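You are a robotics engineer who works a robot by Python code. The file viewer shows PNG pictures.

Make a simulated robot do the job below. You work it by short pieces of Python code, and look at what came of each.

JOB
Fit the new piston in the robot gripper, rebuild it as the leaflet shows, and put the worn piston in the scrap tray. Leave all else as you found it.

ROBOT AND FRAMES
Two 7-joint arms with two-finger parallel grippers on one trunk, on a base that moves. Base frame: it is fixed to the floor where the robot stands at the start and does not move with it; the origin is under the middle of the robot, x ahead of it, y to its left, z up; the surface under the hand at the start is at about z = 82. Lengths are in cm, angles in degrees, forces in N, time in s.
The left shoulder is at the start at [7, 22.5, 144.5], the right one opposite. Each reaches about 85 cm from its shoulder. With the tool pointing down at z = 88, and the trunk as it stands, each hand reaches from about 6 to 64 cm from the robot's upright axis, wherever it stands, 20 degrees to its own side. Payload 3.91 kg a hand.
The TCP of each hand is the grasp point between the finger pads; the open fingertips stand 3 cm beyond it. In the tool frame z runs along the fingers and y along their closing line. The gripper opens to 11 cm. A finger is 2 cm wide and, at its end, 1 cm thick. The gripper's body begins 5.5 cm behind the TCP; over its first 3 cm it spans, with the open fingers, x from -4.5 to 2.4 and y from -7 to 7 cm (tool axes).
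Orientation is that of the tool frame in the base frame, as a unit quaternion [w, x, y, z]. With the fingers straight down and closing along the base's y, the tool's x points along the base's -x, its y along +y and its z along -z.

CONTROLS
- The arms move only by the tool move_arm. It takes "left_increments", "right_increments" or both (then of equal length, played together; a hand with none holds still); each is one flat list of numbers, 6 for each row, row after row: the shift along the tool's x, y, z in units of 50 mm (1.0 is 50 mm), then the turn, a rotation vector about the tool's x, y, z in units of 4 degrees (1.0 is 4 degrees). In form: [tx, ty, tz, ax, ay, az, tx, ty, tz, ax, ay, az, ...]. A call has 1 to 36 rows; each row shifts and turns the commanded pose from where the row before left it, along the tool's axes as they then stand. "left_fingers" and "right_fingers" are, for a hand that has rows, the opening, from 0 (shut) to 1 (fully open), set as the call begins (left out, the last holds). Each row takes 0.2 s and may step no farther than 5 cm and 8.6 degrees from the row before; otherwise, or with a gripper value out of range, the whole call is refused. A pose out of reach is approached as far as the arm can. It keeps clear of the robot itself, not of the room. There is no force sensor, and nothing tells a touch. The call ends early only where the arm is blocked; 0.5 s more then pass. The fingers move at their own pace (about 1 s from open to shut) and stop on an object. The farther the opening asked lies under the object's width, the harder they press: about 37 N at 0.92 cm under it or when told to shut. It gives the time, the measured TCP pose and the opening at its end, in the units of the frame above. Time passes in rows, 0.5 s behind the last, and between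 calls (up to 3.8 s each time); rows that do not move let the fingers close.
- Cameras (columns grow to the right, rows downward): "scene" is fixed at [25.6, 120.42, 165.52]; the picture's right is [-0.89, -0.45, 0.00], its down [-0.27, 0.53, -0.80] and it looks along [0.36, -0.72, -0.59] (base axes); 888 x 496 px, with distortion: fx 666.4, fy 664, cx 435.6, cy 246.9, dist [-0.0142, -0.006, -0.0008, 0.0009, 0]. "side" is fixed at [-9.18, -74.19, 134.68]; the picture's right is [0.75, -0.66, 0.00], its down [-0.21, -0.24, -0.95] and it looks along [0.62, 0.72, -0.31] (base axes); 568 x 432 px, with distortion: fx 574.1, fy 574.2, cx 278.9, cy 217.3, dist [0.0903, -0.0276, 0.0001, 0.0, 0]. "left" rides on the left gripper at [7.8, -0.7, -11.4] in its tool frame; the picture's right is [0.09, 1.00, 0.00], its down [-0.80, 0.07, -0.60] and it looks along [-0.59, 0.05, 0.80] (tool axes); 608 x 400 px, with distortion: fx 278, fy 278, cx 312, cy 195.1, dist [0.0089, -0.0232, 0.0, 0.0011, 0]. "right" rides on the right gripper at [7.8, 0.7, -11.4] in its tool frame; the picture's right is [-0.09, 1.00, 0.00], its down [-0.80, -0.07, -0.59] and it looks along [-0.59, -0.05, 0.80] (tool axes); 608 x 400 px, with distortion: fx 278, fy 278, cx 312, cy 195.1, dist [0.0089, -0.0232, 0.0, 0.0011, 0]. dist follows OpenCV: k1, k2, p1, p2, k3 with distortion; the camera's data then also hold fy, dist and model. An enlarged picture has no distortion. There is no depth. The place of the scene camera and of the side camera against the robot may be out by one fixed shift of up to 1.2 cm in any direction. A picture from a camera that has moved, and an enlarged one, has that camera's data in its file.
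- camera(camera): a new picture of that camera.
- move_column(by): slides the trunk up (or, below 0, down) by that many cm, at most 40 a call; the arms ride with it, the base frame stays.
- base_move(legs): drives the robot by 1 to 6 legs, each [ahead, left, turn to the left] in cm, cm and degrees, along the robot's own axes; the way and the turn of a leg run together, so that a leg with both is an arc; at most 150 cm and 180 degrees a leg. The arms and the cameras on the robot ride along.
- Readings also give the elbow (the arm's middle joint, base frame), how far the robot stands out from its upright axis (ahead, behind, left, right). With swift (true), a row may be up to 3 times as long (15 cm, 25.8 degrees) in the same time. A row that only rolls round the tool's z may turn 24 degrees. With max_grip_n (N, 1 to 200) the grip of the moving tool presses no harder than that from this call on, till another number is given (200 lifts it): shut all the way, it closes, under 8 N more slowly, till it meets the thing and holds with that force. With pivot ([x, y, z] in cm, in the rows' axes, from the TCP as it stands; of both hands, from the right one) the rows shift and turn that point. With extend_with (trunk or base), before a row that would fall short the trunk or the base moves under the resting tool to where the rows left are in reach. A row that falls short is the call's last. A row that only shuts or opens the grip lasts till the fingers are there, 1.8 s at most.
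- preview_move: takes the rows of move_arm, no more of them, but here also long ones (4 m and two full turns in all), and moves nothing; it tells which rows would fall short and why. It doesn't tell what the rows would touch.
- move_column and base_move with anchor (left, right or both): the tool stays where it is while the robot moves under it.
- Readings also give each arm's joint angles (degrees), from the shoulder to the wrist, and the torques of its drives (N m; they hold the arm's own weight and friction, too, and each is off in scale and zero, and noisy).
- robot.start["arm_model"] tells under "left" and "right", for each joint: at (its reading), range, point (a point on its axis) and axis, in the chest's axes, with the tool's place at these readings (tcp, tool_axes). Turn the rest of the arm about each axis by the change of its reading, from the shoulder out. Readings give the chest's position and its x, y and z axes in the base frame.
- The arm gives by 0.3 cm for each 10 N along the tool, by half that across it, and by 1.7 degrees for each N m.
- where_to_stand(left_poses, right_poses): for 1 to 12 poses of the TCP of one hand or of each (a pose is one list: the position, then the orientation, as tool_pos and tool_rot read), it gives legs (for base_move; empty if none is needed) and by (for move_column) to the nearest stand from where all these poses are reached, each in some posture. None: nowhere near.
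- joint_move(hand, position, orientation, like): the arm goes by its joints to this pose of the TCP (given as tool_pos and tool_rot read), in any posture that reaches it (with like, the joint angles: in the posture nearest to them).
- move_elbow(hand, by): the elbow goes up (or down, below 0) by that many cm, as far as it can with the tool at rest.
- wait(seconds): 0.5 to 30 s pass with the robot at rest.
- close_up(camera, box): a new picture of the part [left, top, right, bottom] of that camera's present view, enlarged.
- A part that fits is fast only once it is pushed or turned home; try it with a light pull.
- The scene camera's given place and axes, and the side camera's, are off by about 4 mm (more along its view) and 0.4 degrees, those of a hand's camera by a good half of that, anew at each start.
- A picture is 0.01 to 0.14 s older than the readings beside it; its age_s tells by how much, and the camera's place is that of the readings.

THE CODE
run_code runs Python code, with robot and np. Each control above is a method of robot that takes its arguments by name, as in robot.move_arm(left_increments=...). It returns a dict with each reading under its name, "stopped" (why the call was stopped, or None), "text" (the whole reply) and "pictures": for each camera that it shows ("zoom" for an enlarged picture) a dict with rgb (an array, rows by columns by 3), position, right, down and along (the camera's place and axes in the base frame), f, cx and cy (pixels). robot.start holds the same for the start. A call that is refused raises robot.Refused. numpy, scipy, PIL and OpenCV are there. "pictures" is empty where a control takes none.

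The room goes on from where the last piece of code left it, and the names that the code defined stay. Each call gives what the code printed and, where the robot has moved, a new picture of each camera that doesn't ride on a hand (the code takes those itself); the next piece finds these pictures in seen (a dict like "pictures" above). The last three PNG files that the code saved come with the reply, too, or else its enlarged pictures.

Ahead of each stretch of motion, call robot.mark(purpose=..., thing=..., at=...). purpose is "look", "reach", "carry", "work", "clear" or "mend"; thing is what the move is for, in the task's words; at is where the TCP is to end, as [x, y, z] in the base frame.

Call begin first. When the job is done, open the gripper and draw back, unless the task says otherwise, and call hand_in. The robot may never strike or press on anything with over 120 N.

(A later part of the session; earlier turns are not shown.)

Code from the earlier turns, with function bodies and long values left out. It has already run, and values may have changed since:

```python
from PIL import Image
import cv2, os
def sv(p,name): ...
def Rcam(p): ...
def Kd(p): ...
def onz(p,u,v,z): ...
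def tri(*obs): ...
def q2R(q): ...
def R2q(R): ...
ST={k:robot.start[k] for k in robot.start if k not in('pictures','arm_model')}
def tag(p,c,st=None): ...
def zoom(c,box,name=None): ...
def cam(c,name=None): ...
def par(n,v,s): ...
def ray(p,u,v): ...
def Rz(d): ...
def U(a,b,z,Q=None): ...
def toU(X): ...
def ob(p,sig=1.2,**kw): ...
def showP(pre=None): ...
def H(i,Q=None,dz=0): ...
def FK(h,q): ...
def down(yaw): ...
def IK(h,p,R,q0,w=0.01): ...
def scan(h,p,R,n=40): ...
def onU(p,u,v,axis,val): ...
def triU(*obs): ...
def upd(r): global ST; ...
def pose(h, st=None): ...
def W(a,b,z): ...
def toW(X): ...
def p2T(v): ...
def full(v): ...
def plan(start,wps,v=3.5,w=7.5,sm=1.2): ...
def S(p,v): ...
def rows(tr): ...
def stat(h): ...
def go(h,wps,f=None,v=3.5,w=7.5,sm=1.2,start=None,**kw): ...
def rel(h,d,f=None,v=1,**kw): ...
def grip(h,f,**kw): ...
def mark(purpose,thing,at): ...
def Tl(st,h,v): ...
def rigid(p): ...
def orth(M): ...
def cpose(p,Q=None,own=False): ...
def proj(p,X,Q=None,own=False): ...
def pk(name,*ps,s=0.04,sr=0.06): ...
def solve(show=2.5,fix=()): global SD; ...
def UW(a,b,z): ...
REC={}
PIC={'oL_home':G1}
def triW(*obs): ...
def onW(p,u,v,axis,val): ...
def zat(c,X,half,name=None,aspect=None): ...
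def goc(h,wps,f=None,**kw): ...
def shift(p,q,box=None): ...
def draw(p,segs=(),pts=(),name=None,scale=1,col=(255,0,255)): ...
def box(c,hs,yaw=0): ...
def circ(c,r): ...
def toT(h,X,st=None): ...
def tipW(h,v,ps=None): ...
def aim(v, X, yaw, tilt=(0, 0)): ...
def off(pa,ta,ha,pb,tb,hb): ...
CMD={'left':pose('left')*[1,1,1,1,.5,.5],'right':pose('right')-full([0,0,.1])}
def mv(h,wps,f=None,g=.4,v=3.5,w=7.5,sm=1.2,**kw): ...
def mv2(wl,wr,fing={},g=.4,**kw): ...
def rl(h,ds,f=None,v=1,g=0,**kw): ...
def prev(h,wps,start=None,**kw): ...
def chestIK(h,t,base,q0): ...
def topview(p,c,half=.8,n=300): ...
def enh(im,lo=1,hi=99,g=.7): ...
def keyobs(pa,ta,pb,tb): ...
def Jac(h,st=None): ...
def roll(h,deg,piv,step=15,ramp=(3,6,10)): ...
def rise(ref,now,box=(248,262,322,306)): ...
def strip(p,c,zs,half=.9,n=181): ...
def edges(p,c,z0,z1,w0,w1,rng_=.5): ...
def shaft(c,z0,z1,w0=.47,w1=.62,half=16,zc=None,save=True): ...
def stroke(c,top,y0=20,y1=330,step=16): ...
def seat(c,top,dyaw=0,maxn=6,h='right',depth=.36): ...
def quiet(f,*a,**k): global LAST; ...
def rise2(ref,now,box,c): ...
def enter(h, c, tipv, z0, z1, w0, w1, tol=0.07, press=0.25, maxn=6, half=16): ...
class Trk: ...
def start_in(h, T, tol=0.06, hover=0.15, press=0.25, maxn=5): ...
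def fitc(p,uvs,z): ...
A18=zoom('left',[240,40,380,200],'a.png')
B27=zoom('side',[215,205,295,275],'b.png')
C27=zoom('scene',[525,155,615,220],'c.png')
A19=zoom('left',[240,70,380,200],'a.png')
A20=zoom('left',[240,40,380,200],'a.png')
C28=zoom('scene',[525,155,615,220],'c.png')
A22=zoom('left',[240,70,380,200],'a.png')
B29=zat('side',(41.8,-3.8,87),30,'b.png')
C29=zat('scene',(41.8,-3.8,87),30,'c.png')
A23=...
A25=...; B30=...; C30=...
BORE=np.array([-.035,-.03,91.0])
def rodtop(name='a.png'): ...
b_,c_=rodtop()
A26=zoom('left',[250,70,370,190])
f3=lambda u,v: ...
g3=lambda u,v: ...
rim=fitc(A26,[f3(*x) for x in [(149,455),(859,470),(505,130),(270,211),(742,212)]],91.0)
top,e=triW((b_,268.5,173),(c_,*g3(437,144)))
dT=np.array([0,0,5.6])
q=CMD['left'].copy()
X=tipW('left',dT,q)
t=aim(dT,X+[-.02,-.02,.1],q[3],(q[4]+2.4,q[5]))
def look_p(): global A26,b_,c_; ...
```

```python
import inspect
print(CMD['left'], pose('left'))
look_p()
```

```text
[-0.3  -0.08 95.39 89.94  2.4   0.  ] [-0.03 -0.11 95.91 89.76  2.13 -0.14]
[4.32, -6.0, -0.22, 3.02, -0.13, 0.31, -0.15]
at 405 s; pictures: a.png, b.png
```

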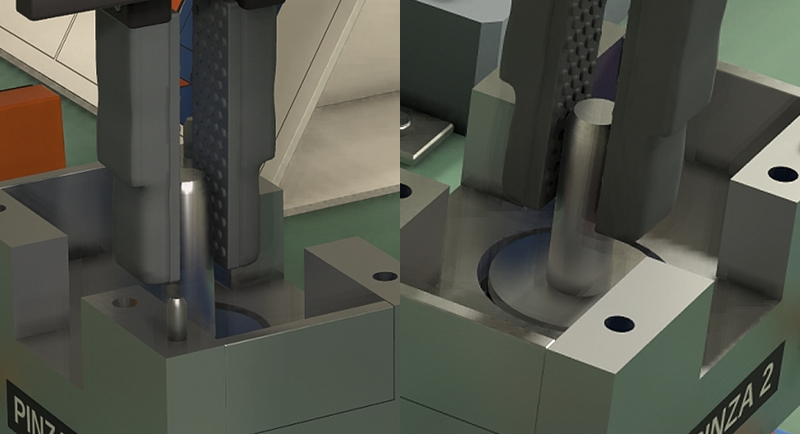

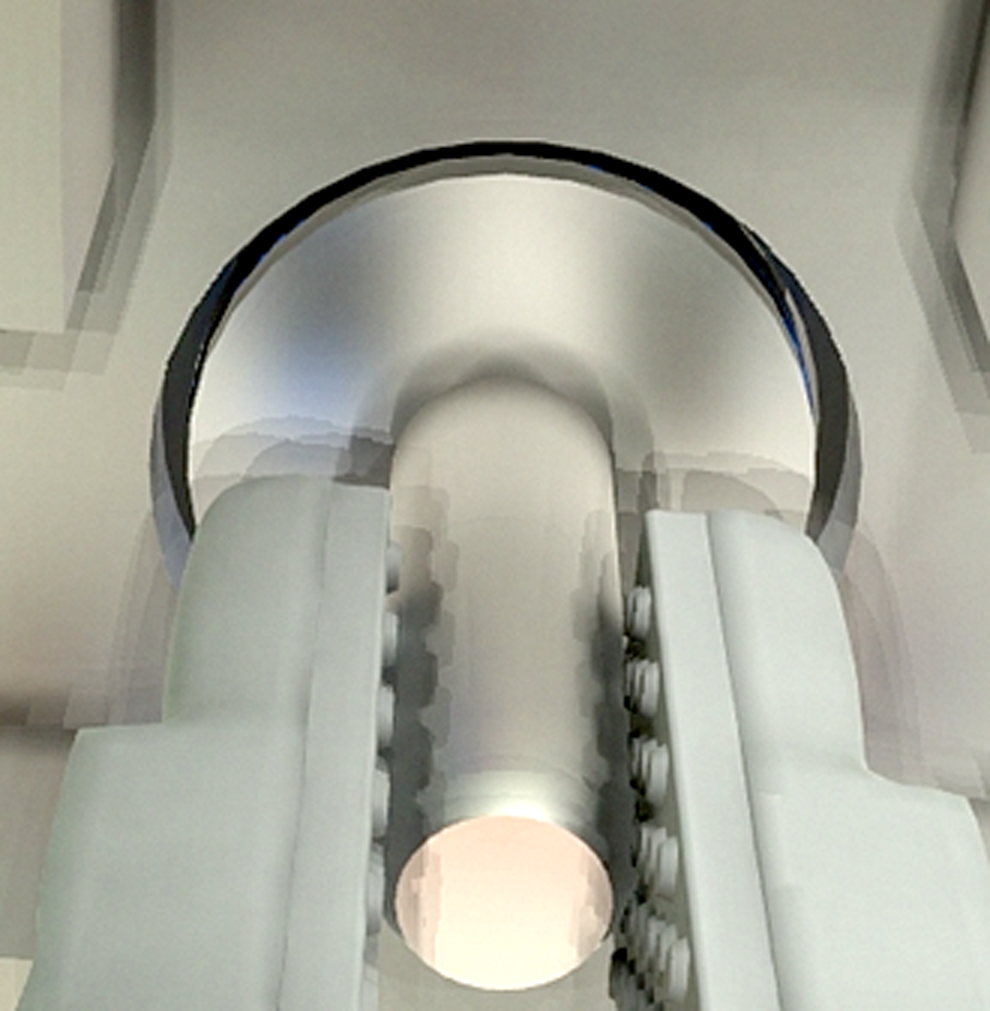

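```python
print(REC.keys()); print({k:np.round(v,2) for k,v in REC.items() if 'pist' in k})
p=zat('scene',(2.5,49,84),28,'a.png')
q=zat('scene',(0,0,91),16,'b.png')
q2=zat('side',(0,0,92),20,'c.png')
```

```text
dict_keys(['oL_home', 'oL_park', 'oL_rel', 'oR_home', 'oR_park', 'oR_rel', 'sF_home', 'sF_park', 'sB_home', 'sB_park', 'key_home', 'key_park', 'scB_home', 'scB_park', 'scF_home', 'scF_park', 'cov_home', 'cov_park', 'cov_rel', 'wd_home', 'wd_park', 'wd_rel', 'jL_home', 'jL_park', 'jR_home', 'jR_park', 'jR_rel', 'bu_home', 'bu_park', 'bu_rel', 'pi_home', 'np_grip'])
{}
at 405 s; pictures: a.png, b.png, c.png
```

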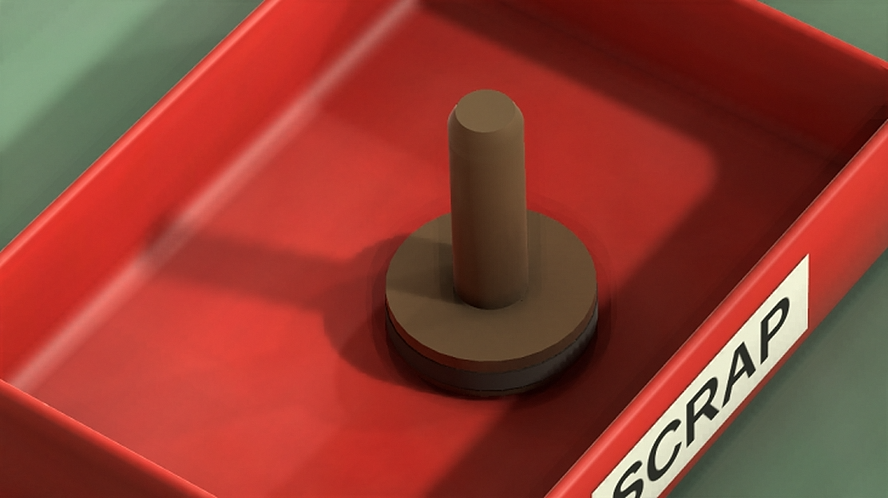

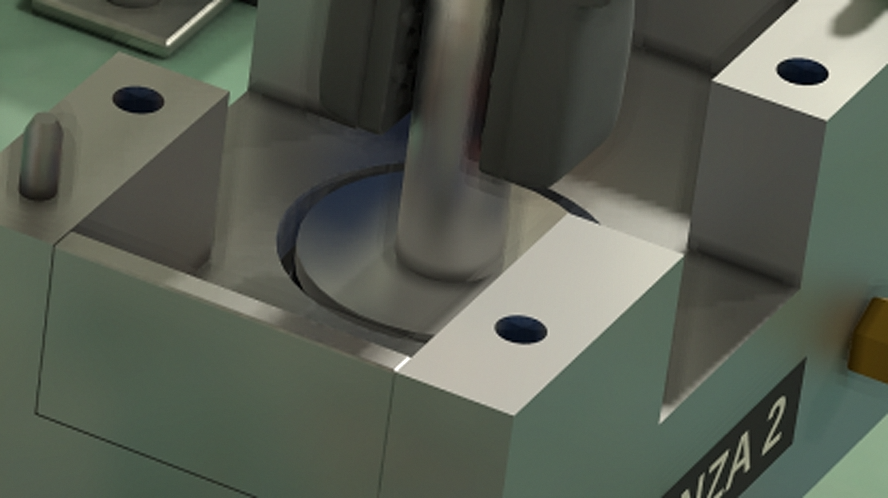

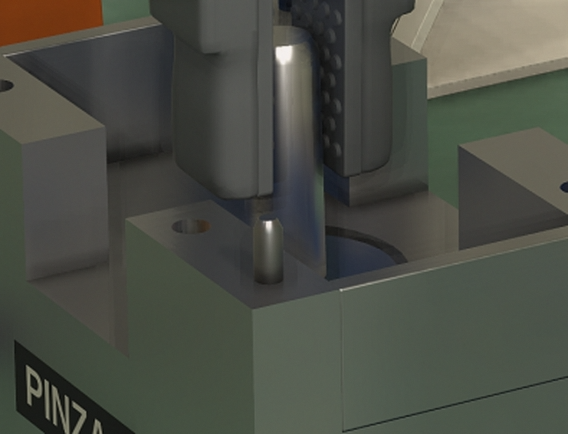

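```python
q=zat('scene',(0,0,93),14,'a.png')
q2=zat('side',(0,0,93.5),16,'b.png')
print(REC['pi_home'],REC['np_grip'])
```

```text
[-0.12  0.13 94.07 90.17 -0.07 -0.09] [41.64 -3.78 88.26 90.17  0.06  0.25]
at 405 s; pictures: a.png, b.png
```

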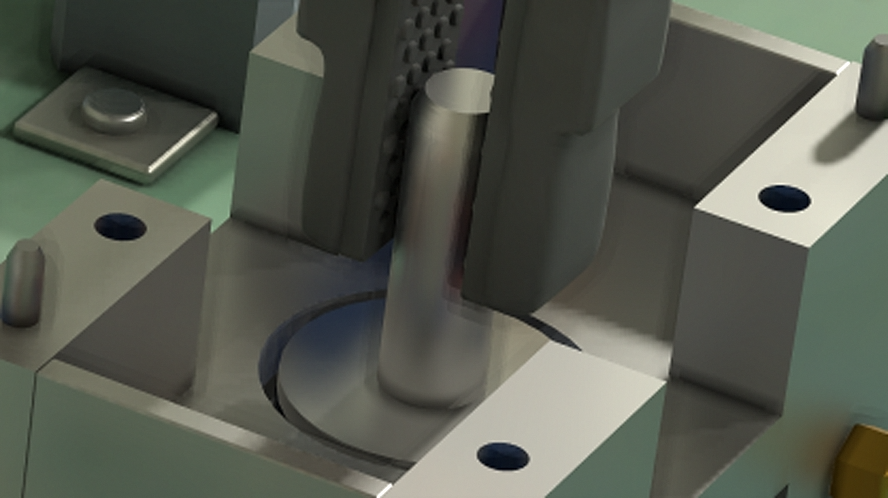

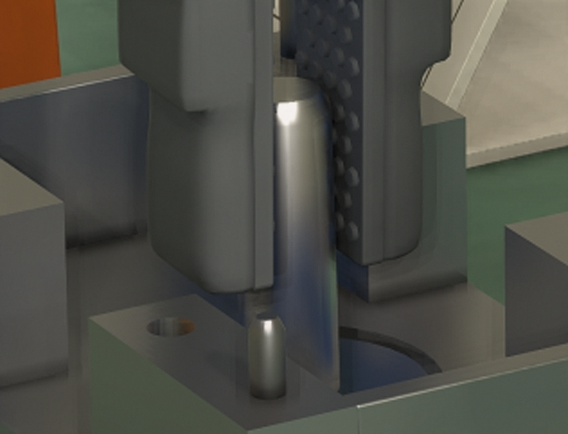

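```python
def pmodel(c,zt,lean=(0,0)):
    c=np.array([c[0],c[1],0.]); l=np.array([lean[0],lean[1],0])
    s=circ(c+[0,0,zt-4.55],2.0)+circ(c+[0,0,zt-4.55],.7)+circ(c+l+[0,0,zt],.53)+circ(c+l+[0,0,zt-.3],.7)
    return s
cb=circ([BORE[0],BORE[1],91.0],2.225)
hc=zoom('left',[250,70,370,190])
ims=[]
for p,sc in ((q,2),(q2,2),(hc,2)):
    p_=dict(p); p_['rgb']=enh(p['rgb'])
    ims.append(draw(p_,pmodel(BORE,95.4)+cb,scale=sc))
Image.fromarray(ims[0][60:996,400:1400]).save('a.png'); Image.fromarray(ims[1]).save('b.png'); Image.fromarray(ims[2]).save('c.png')
```

```text
at 405 s; pictures: a.png, b.png, c.png
```

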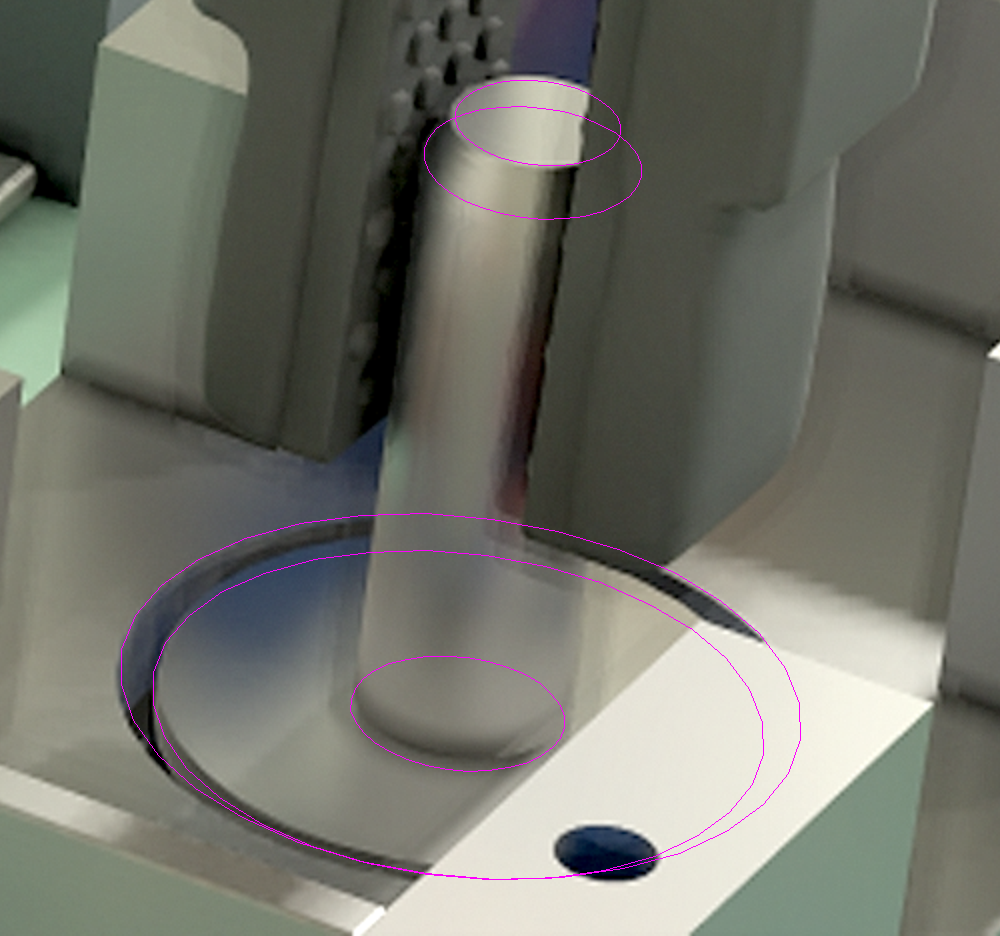

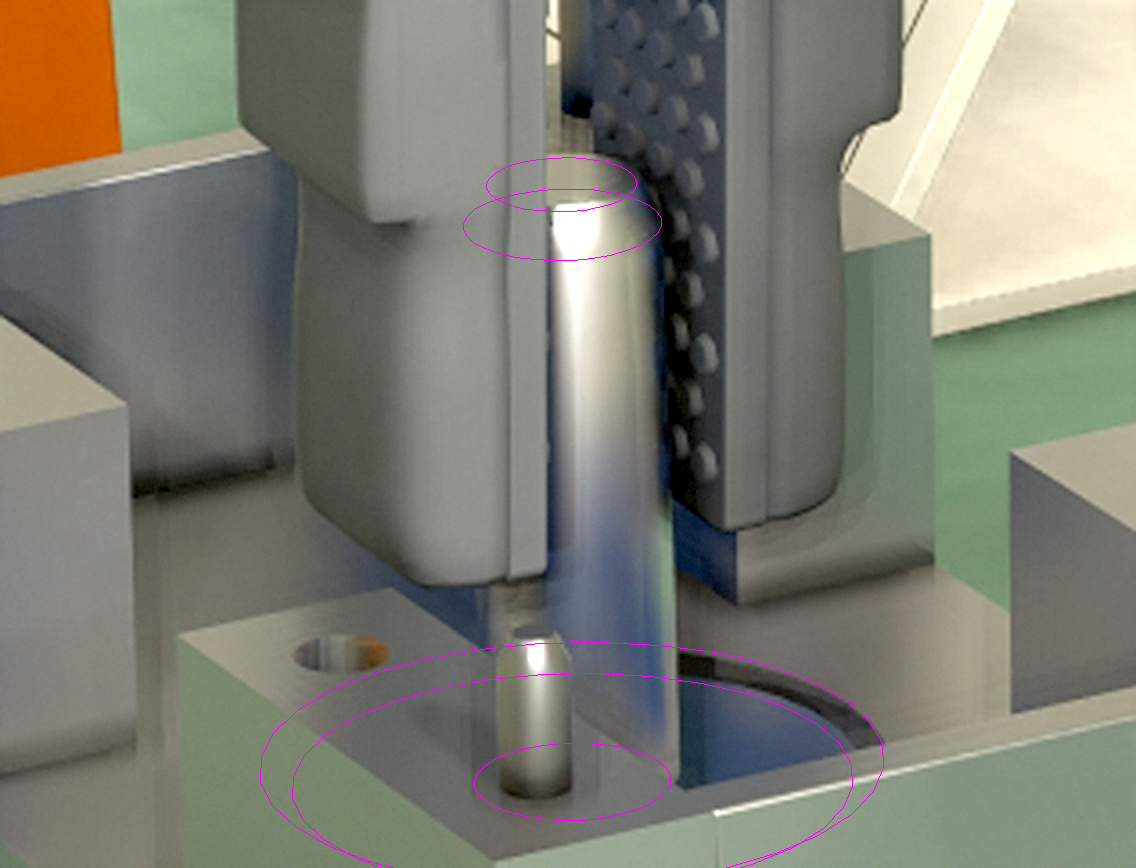

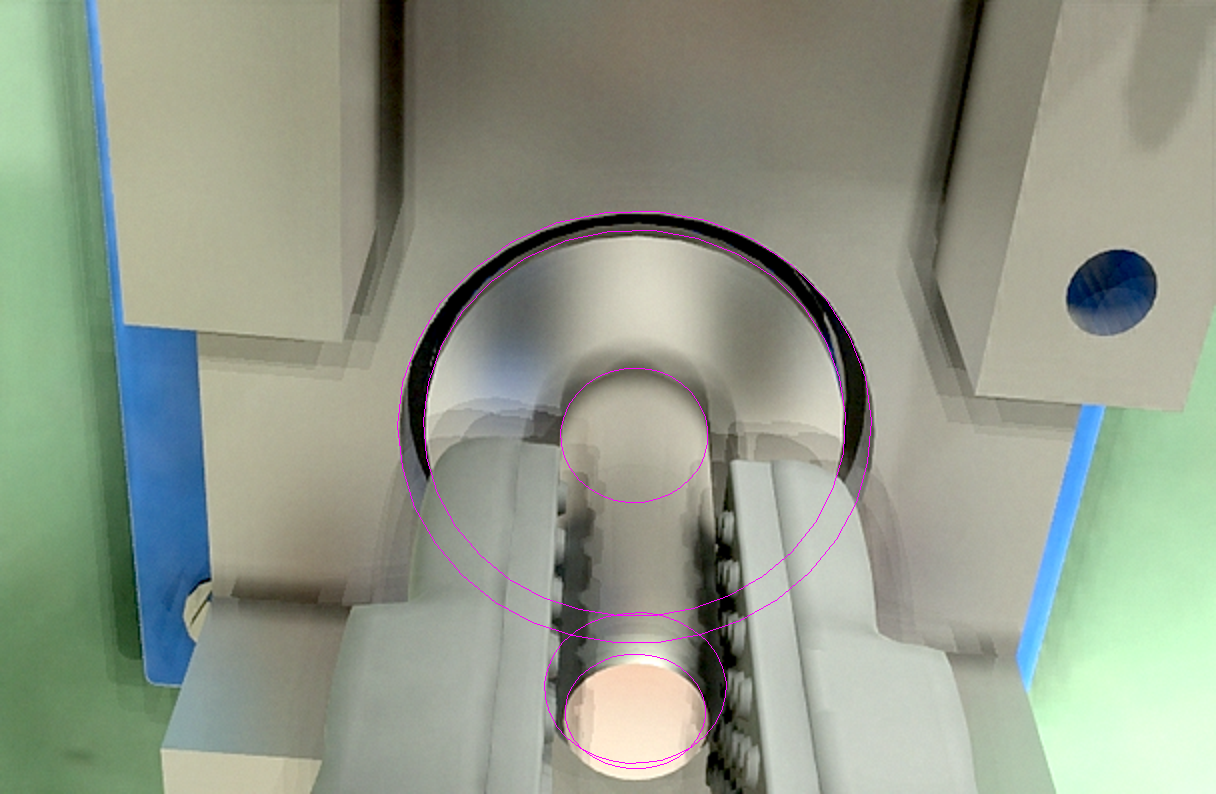

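```python
mark('work','new piston',(0,0,94.2))
r=rl('left',[(0,0,.25),(0,.2,.25),(0,.2,.05)],v=.2,sm=1)
look_p()
```

```text
left [-0.04 -0.08 95.9  89.76  1.88 -0.08] w=1.25 q=[  8   0 -42  88  47 -95  75] zc=144.46 t=406.1 err [ 0.27 -0.2   0.46 -0.18 -0.52 -0.08]
[4.17, -4.45, 0.77, 4.06, 0.09, 0.11, -0.11]
at 406 s; pictures: scene, side, a.png, b.png
```

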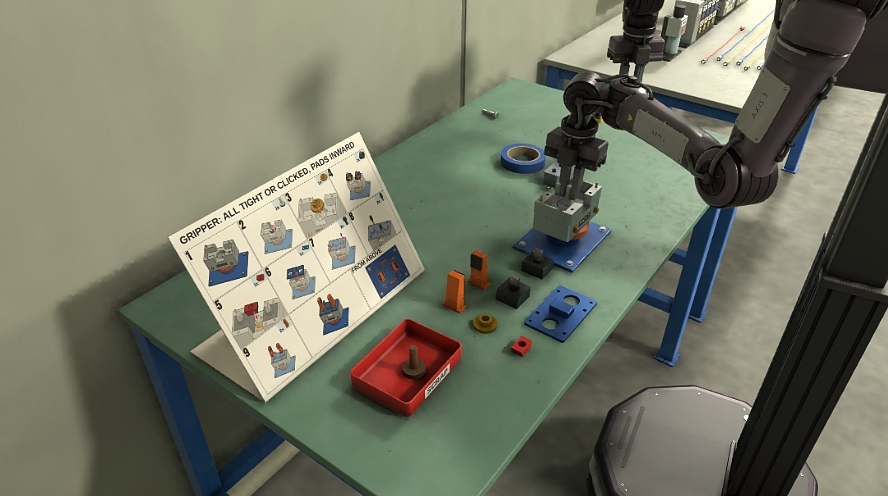

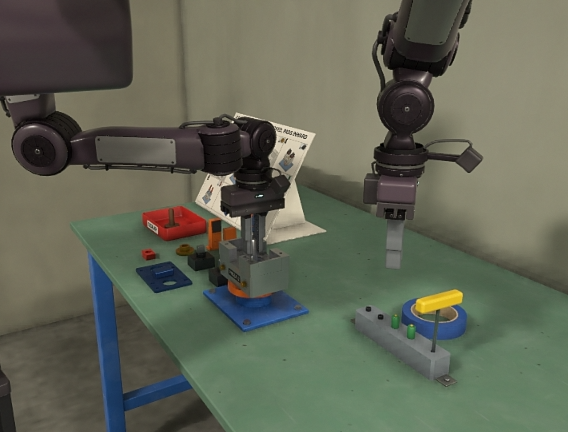

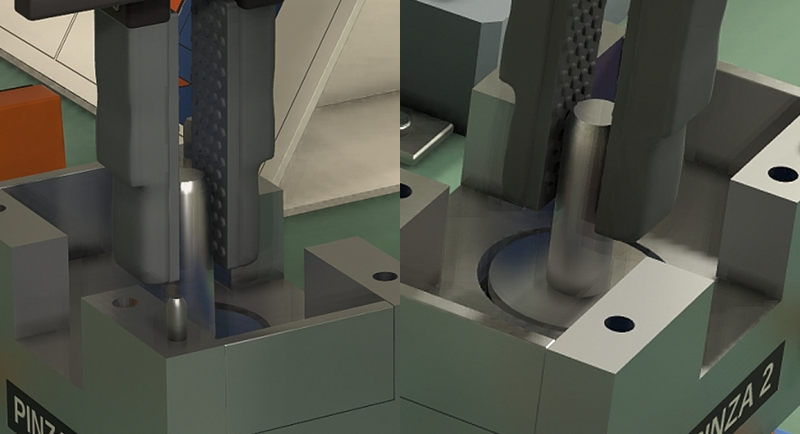

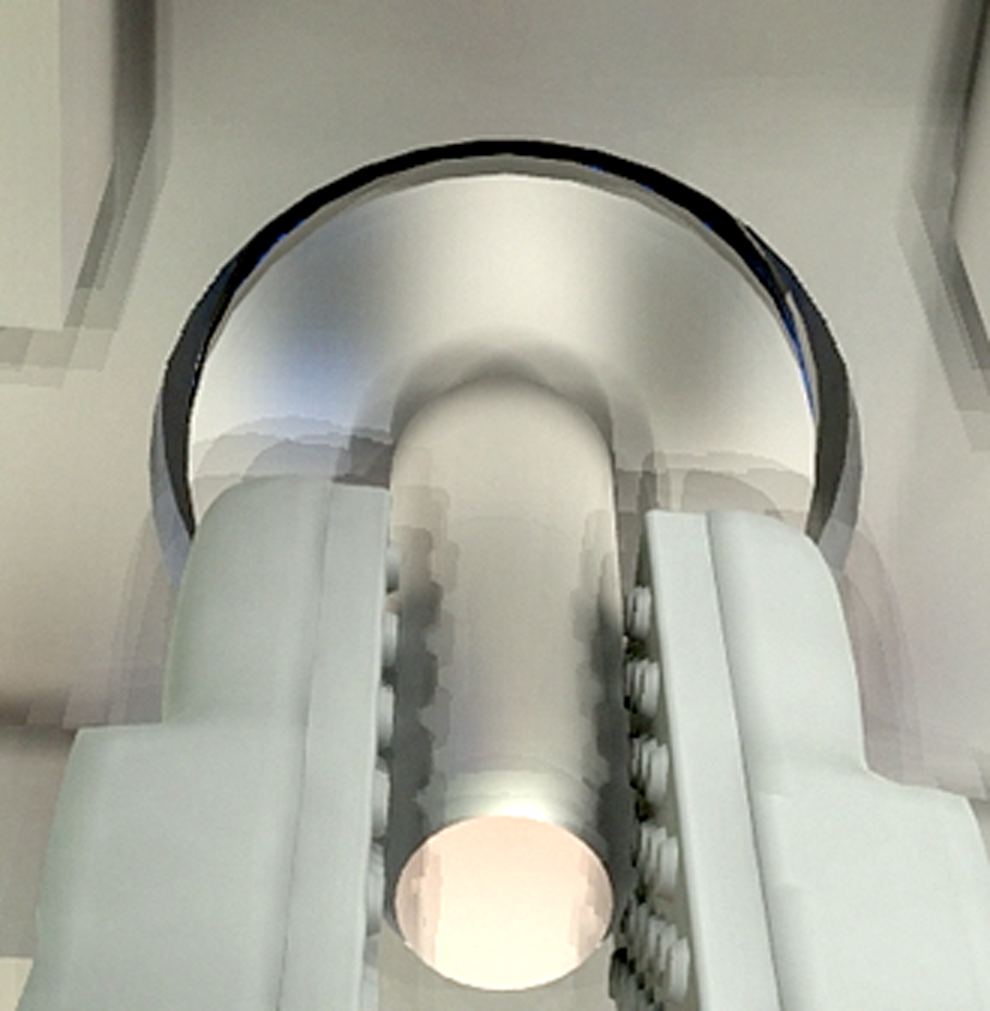

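```python
L=[(k,v) for k,v in list(globals().items()) if isinstance(v,dict) and 'rgb' in v]
for k,v in L[-60:]: print(k, np.round(toW(np.array(v['position'])),1), int(v['f']), end=' | ')
print(PIC.keys())
```

```text
C18 [-48.  107.4 165.5] 7503 | E13 [  1.7  -1.2 108.8] 919 | E14 [  1.8  -1.2 109.2] 919 | E15 [  1.8  -1.4 112.8] 919 | B19 [-48.  -90.3 134.7] 5645 | C19 [-48.  107.4 165.5] 7503 | B20 [-48.  -90.3 134.7] 7340 | C20 [-48.  107.4 165.5] 9704 | A6 [  0.8  -7.9 110.8] 611 | B21 [-48.  -90.3 134.7] 3328 | C21 [-48.  107.4 165.5] 4724 | A7 [  0.8  -7.7 108.6] 611 | A8 [  0.6  -7.5 112.9] 611 | B22 [-48.  -90.3 134.7] 3328 | C22 [-48.  107.4 165.5] 4724 | A9 [  0.6  -7.8 111.2] 689 | B23 [-48.  -90.3 134.7] 3796 | C23 [-48.  107.4 165.5] 5088 | A10 [  0.8  -7.7 106.3] 689 | A11 [  0.8  -7.7 107.6] 689 | A12 [  0.5  -7.7 112. ] 689 | B24 [-48.  -90.3 134.7] 3796 | C24 [-48.  107.4 165.5] 5088 | A13 [  0.6 -11.7 111.2] 689 | A14 [  0.7 -11.8 113.8] 689 | B25 [-48.  -90.3 134.7] 3509 | C25 [-48.  107.4 165.5] 5088 | Jl [-1.3 19.8 99.7] 278 | Js [-48.  -90.3 134.7] 3568 | Jc [-48.  107.4 165.5] 4404 | A15 [ -0.4   9.4 110.5] 609 | Jc2 [-48.  107.4 165.5] 6005 | A16 [  0.6  -7.8 108.7] 849 | B26 [-48.  -90.3 134.7] 4157 | C26 [-48.  107.4 165.5] 6005 | A17 [  0.7  -7.7 105.4] 849 | A18 [  0.7  -7.6 111.4] 689 | B27 [-48.  -90.3 134.7] 3564 | C27 [-48.  107.4 165.5] 5088 | A19 [  0.8  -7.8 108.5] 849 | A20 [  0.7  -7.5 113.3] 689 | B28 [-48.  -90.3 134.7] 3564 | C28 [-48.  107.4 165.5] 5088 | Sn [-48.  107.4 165.5] 666 | Dn [-48.  -90.3 134.7] 574 | A21 [ 42.1 -12.1 114.7] 610 | A22 [ 42.2 -12.1 103.8] 849 | B29 [-48.  -90.3 134.7] 4169 | C29 [-48.  107.4 165.5] 5507 | A23 [ 42.4 -11.5  99.5] 849 | A24 [ 21.8   4.2 110.8] 849 | A25 [  1.   -7.9 109.7] 919 | B30 [-48.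  -90.3 134.7] 4157 | C30 [-48.  107.4 165.5] 6005 | A26 [  0.7  -8.2 107.1] 919 | b_ [-48.  -90.3 134.7] 4157 | c_ [-48.  107.4 165.5] 6005 | q2 [-48.  -90.3 134.7] 7744 | hc [  0.7  -8.3 107.1] 919 | p_ [  0.7  -8.3 107.1] 919 | dict_keys(['oL_home', 'oL_park', 'oL_rel', 'oR_home', 'oR_park', 'oR_rel', 'sF_home', 'sB_home', 'key_home', 'scB_home', 'scF_home', 'cov_home', 'cov_park', 'cov_rel', 'wd_home', 'wd_park', 'wd_rel', 'jL_home', 'jL_park', 'jR_home', 'jR_park', 'jR_rel', 'bu_home', 'bu_park', 'bu_rel', 'pi_home', 'np_grip'])
at 406 s; pictures: none, as the robot has not moved
```

```python
def tile(ps,name,w=700,n=2):
    ims=[cv2.resize(enh(p['rgb']),(w,int(w*p['rgb'].shape[0]/p['rgb'].shape[1])),interpolation=cv2.INTER_CUBIC) for p in ps]
    h=max(i.shape[0] for i in ims); ims=[np.vstack([i,np.zeros((h-i.shape[0],w,3),np.uint8)]) for i in ims]
    while len(ims)%n: ims.append(np.zeros_like(ims[0]))
    Image.fromarray(np.vstack([np.hstack(ims[i:i+n]) for i in range(0,len(ims),n)])).save(name)
tile([A18,A19,A20,A25],'a.png'); tile([C27,C28,C29,B29],'b.png'); tile([A22,A23,C30,B30],'c.png')
```

```text
at 406 s; pictures: a.png, b.png, c.png
```

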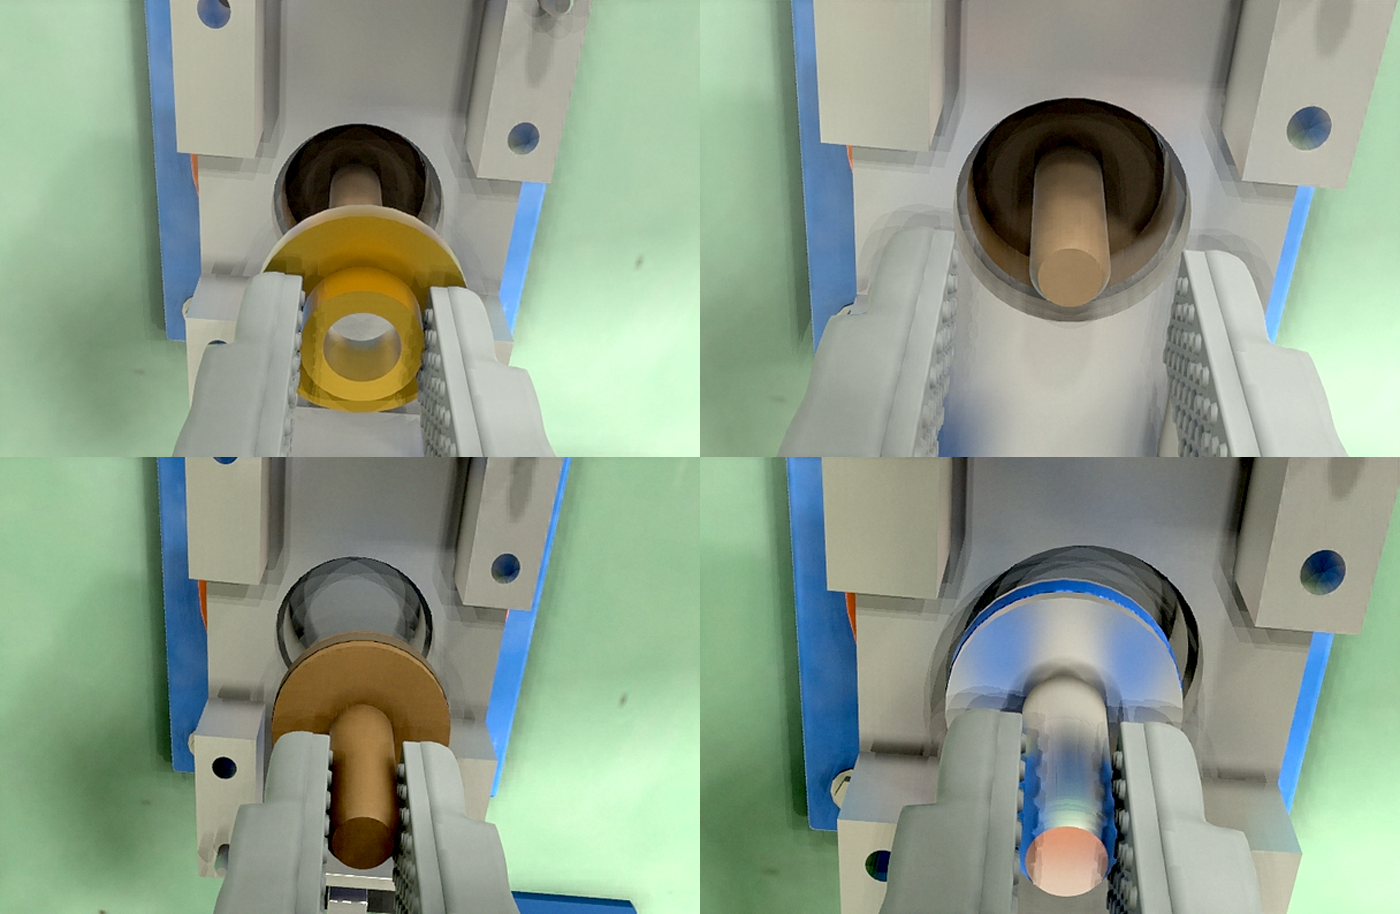

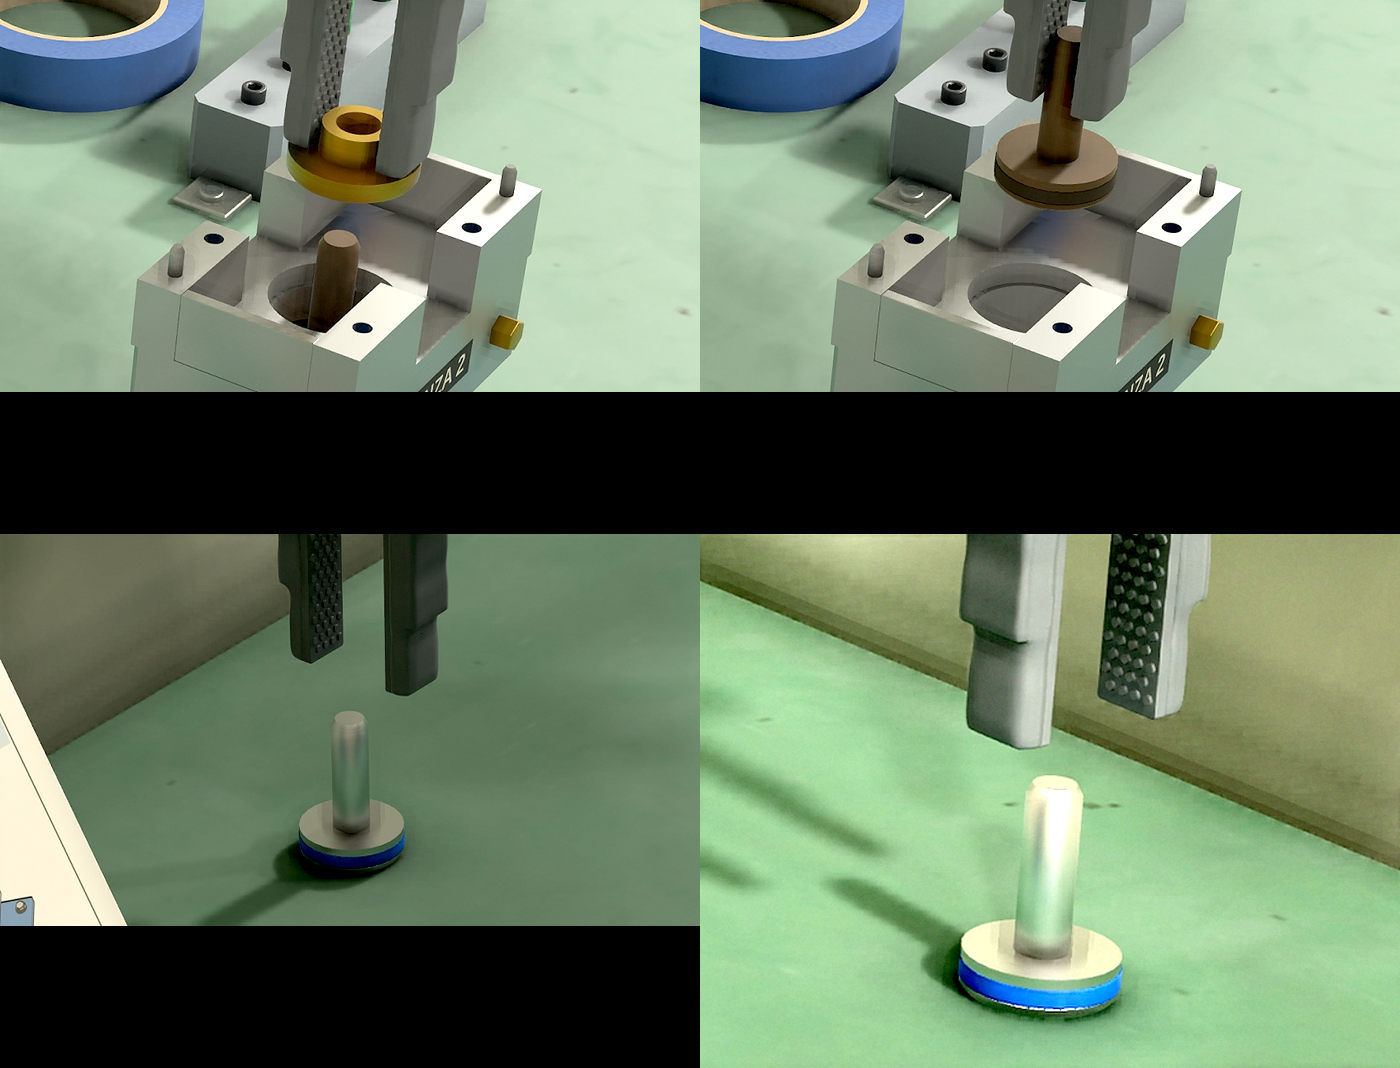

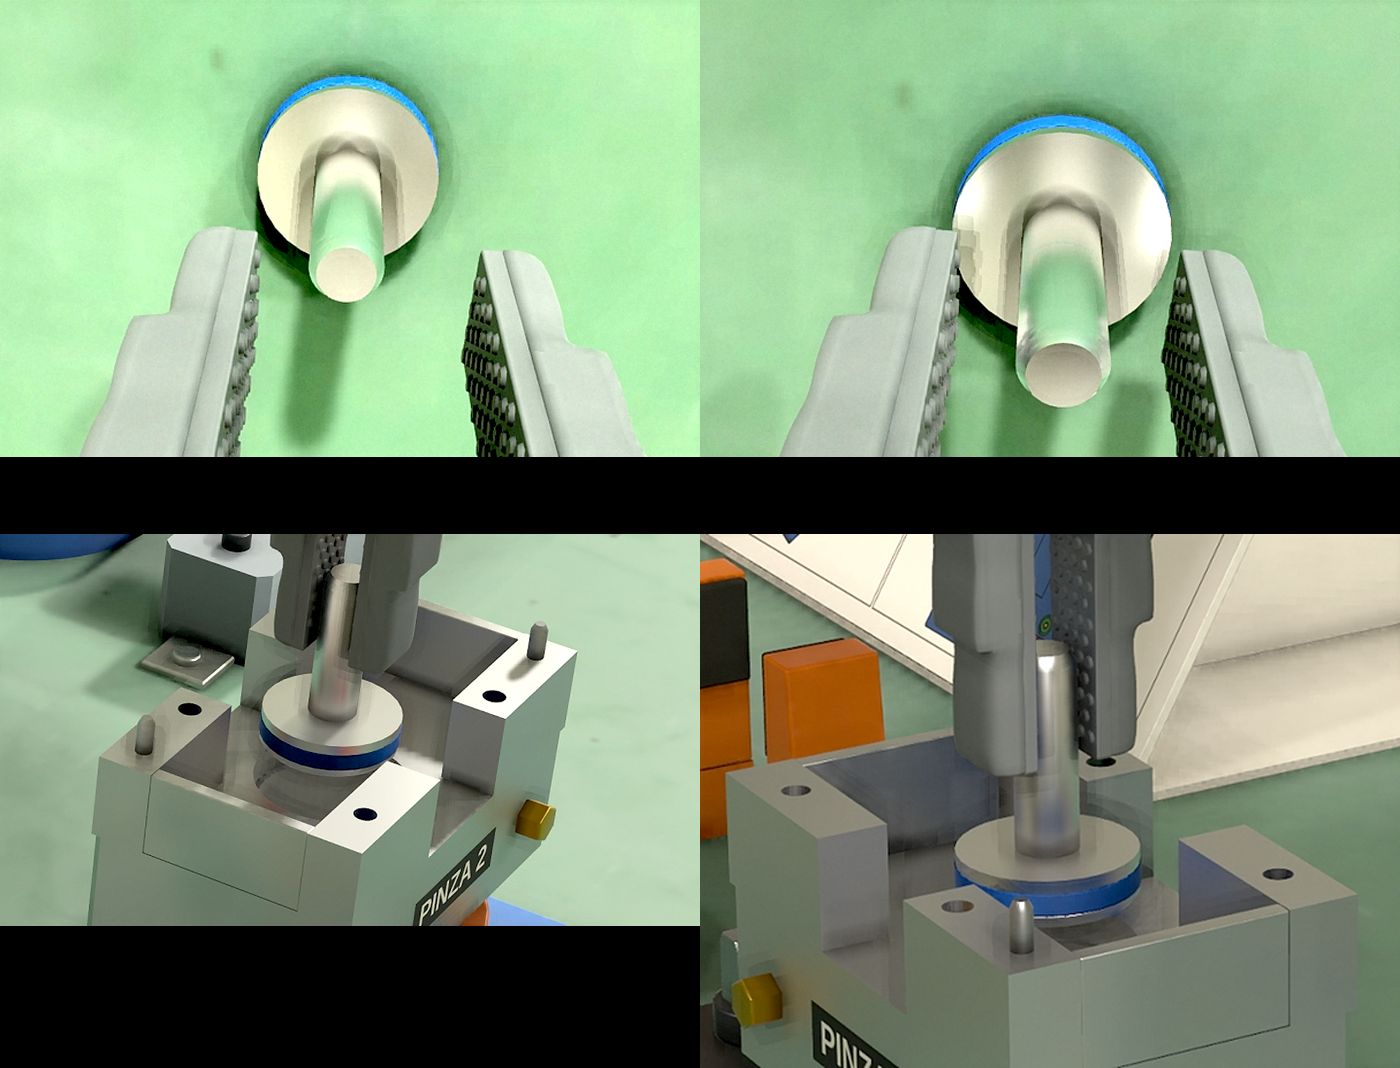

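```python
mark('mend','new piston',(0,0,95.8))
r=rl('left',[(0.1,-.1,.3),(0.1,-.1,.3)],f=2.1,v=.2,sm=1)
look_p()
```

```text
left [-0.08 -0.05 95.73 89.6   2.36 -0.04] w=2.09 q=[  8   1 -43  87  47 -95  75] zc=144.35 t=407.5 err [ 0.12 -0.07 -0.01 -0.34 -0.04 -0.04]
[8.81, -6.72, 1.09, 7.7, 0.2, -0.12, -0.12]
at 408 s; pictures: scene, side, a.png, b.png
```

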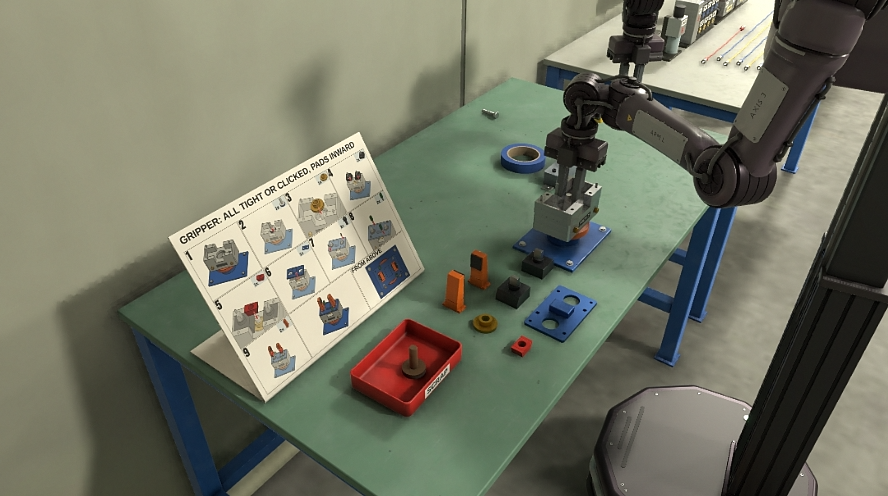

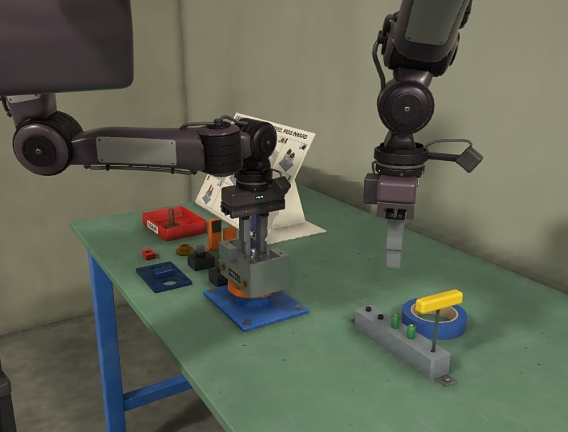

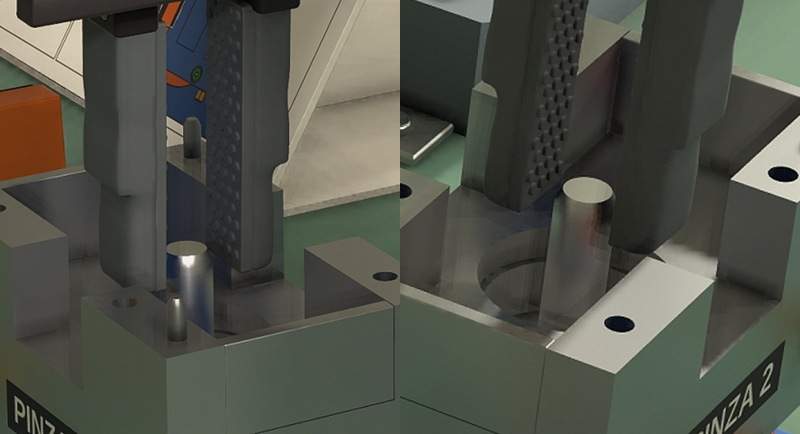

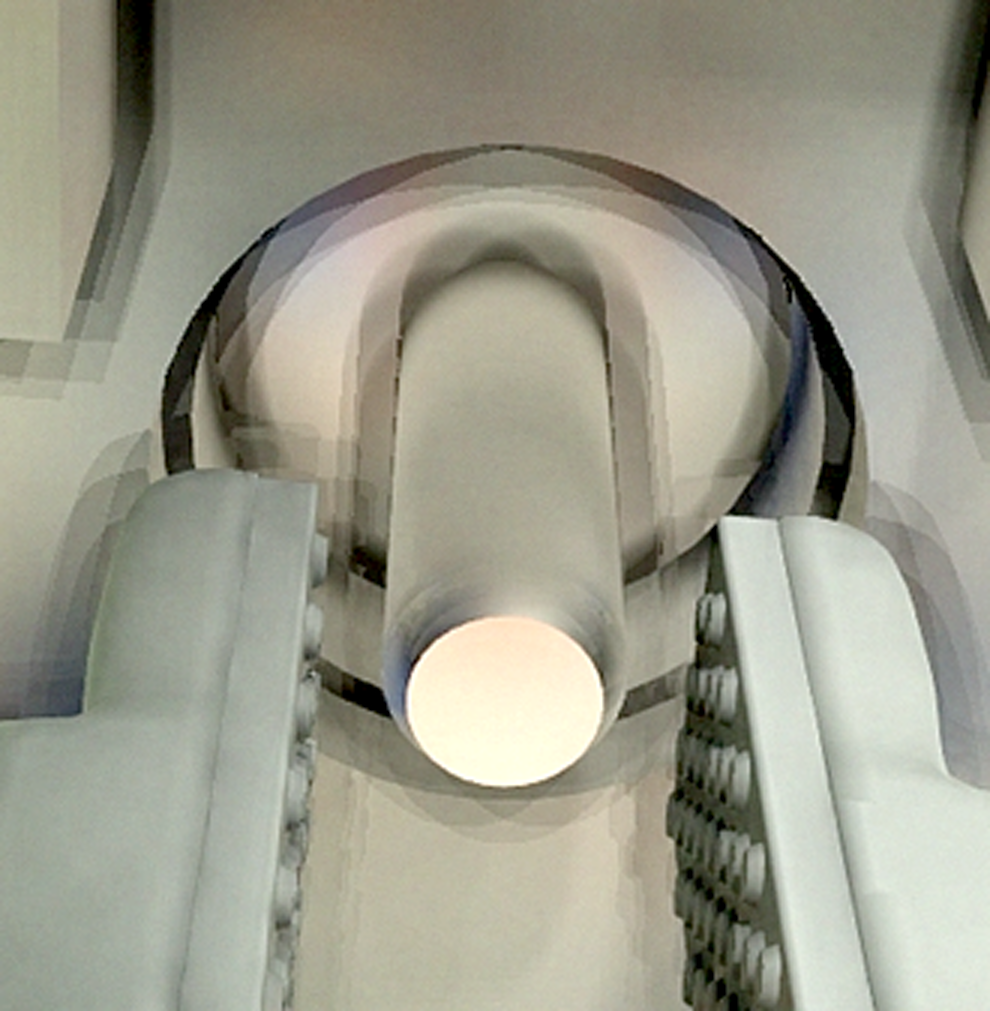

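```python
q=zat('scene',(0,0,93),12); q2=zat('side',(0,0,93),12)
ims=[]
for p in (q,q2):
    p_=dict(p); p_['rgb']=enh(p['rgb']); ims.append(draw(p_,circ([BORE[0],BORE[1],93.37],.53)+cb,scale=1))
Image.fromarray(np.hstack([ims[0][32:466],ims[1][:434]])).save('a.png')
ims=[]
for p in (C27,B27):
    p_=dict(p); p_['rgb']=enh(p['rgb']); ims.append(draw(p_,circ([BORE[0],BORE[1],93.37],.53)+cb,scale=2))
Image.fromarray(np.hstack([ims[0][400:900,600:1200],ims[1][350:850,300:900]])).save('b.png')
print({k:np.round(v,2) for k,v in REC.items()})
```

```text
{'oL_home': array([ -0.03,   3.98, 100.42,  90.17,  -0.01,   0.16]), 'oL_park': array([ 5.89, 30.97, 88.12, 89.6 ,  0.09, -0.07]), 'oL_rel': array([ 5.94, 30.96, 88.12, 89.6 ,  0.07,  0.09]), 'oR_home': array([ -0.18,  -3.79, 100.63,  90.17,   0.25,  -0.06]), 'oR_park': array([ 6.01, 22.95, 88.24, 90.17,  0.  ,  0.  ]), 'oR_rel': array([ 6.1 , 22.96, 88.12, 89.69,  0.07,  0.09]), 'sF_home': array([-3.36, -2.8 , 97.69, 19.91,  0.  ,  0.  ]), 'sF_park': array([ 12.94, -29.57,  89.16,  90.01,  -0.01,   0.16]), 'sB_home': array([ 3.18,  2.85, 97.45, 20.02,  0.  ,  0.  ]), 'sB_park': array([ 12.98, -25.93,  88.8 ,  89.92,   0.  ,   0.  ]), 'key_home': array([ 12.84, -34.45,  94.18,  -0.29,   0.11,   0.01]), 'key_park': array([ 12.77, -34.46,  94.95, 179.82,   0.  ,   0.  ]), 'scB_home': array([  3.12,  -4.72,  97.4 , 135.12,  -0.14,  -0.08]), 'scB_park': array([ 12.77, -22.08,  88.55, 134.87,   0.07,  -0.14]), 'scF_home': array([ -3.28,   5.  ,  97.37, 134.87,   0.  ,   0.  ]), 'scF_park': array([ 13.01, -18.84,  88.64, 134.87,  -0.07,   0.14]), 'cov_home': array([ 0.06,  0.03, 97.32, 90.17,  0.06,  0.25]), 'cov_park': array([-10.88,  21.04,  85.68,  89.76,   0.  ,   0.  ]), 'cov_rel': array([-10.85,  21.01,  85.66,  89.76,   0.07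,   0.09]), 'wd_home': array([ 0.01,  0.04, 94.86, 90.17,  0.22,  0.26]), 'wd_park': array([-10.05,  33.41,  84.89,  90.17,   0.09,  -0.07]), 'wd_rel': array([-10.02,  33.34,  85.01,  90.17,   0.16,   0.01]), 'jL_home': array([-0.09,  3.97, 97.5 , 89.76,  0.07,  0.09]), 'jL_park': array([-1.99, 27.57, 88.26, 89.76, -0.09,  0.07]), 'jR_home': array([ 0.07, -4.37, 97.55, 90.33, -0.31, -0.19]), 'jR_park': array([-1.4 , 22.07, 88.51, 89.69, -0.09,  0.07]), 'jR_rel': array([-1.39, 21.91, 88.65, 89.69,  0.07,  0.09]), 'bu_home': array([ 0.16,  0.04, 94.  , 89.69, -0.01,  0.16]), 'bu_park': array([-1.58, 31.92, 85.91, 90.17,  0.18, -0.15]), 'bu_rel': array([-1.71, 32.05, 85.7 , 90.17,  0.16,  0.01]), 'pi_home': array([-0.12,  0.13, 94.07, 90.17, -0.07, -0.09]), 'np_grip': array([41.64, -3.78, 88.26, 90.17,  0.06,  0.25])}
at 408 s; pictures: a.png, b.png
```

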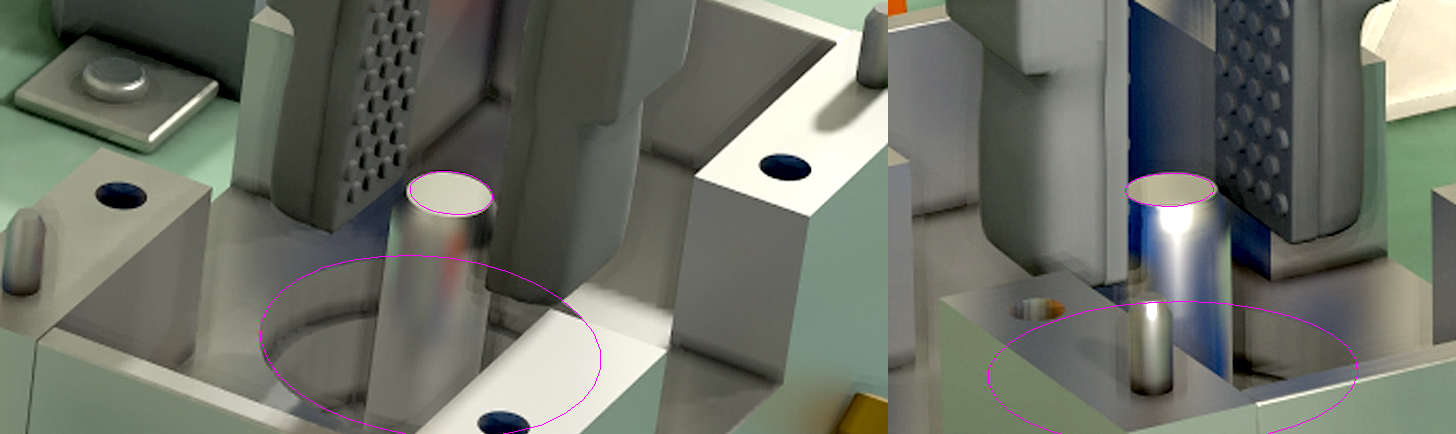

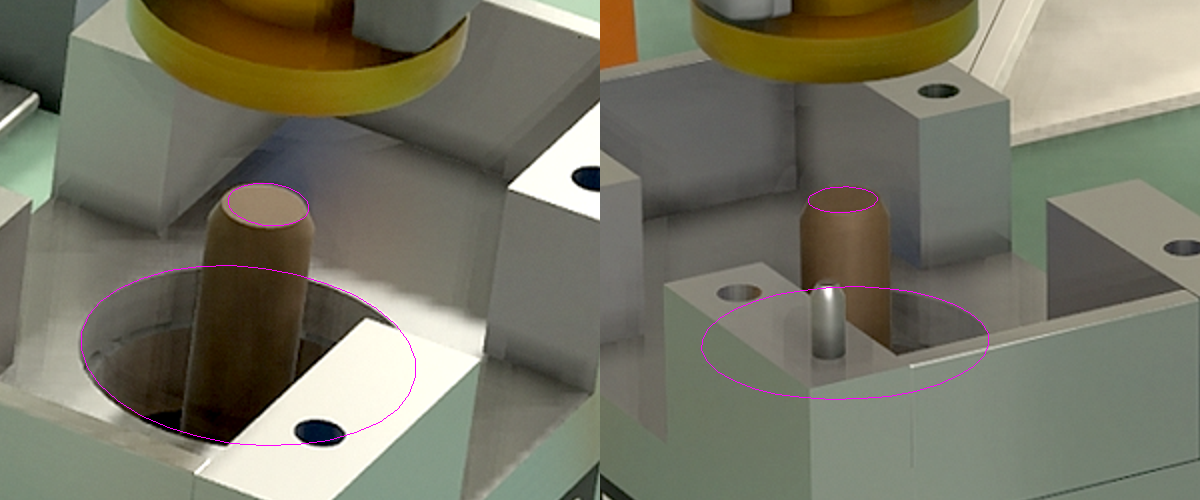

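```python
mark('reach','brass bush',(-1.65,32.0,85.8))
r=mv('left',[(-.1,0,98.5,90,0,0),(-.6,7,99,90,0,0),(-1.65,29,93,90,0,0),(-1.65,32,88.6,90,0,0)],f=3.4,v=3.2,sm=1.6)
A30=zoom('left',[230,60,400,200],'a.png')
c31=zat('scene',(-1.65,32,84),16,'b.png')
Image.fromarray(PIC['bu_rel']['rgb']).save('c.png')
```

```text
left [-1.35 31.91 88.5  89.85 -0.09  0.07] w=3.34 q=[  9  -2  18  74  28 -81  35] zc=144.35 t=410.8 err [ 0.3  -0.09 -0.1  -0.15 -0.09  0.07]
at 411 s; pictures: scene, side, a.png, b.png, c.png
```

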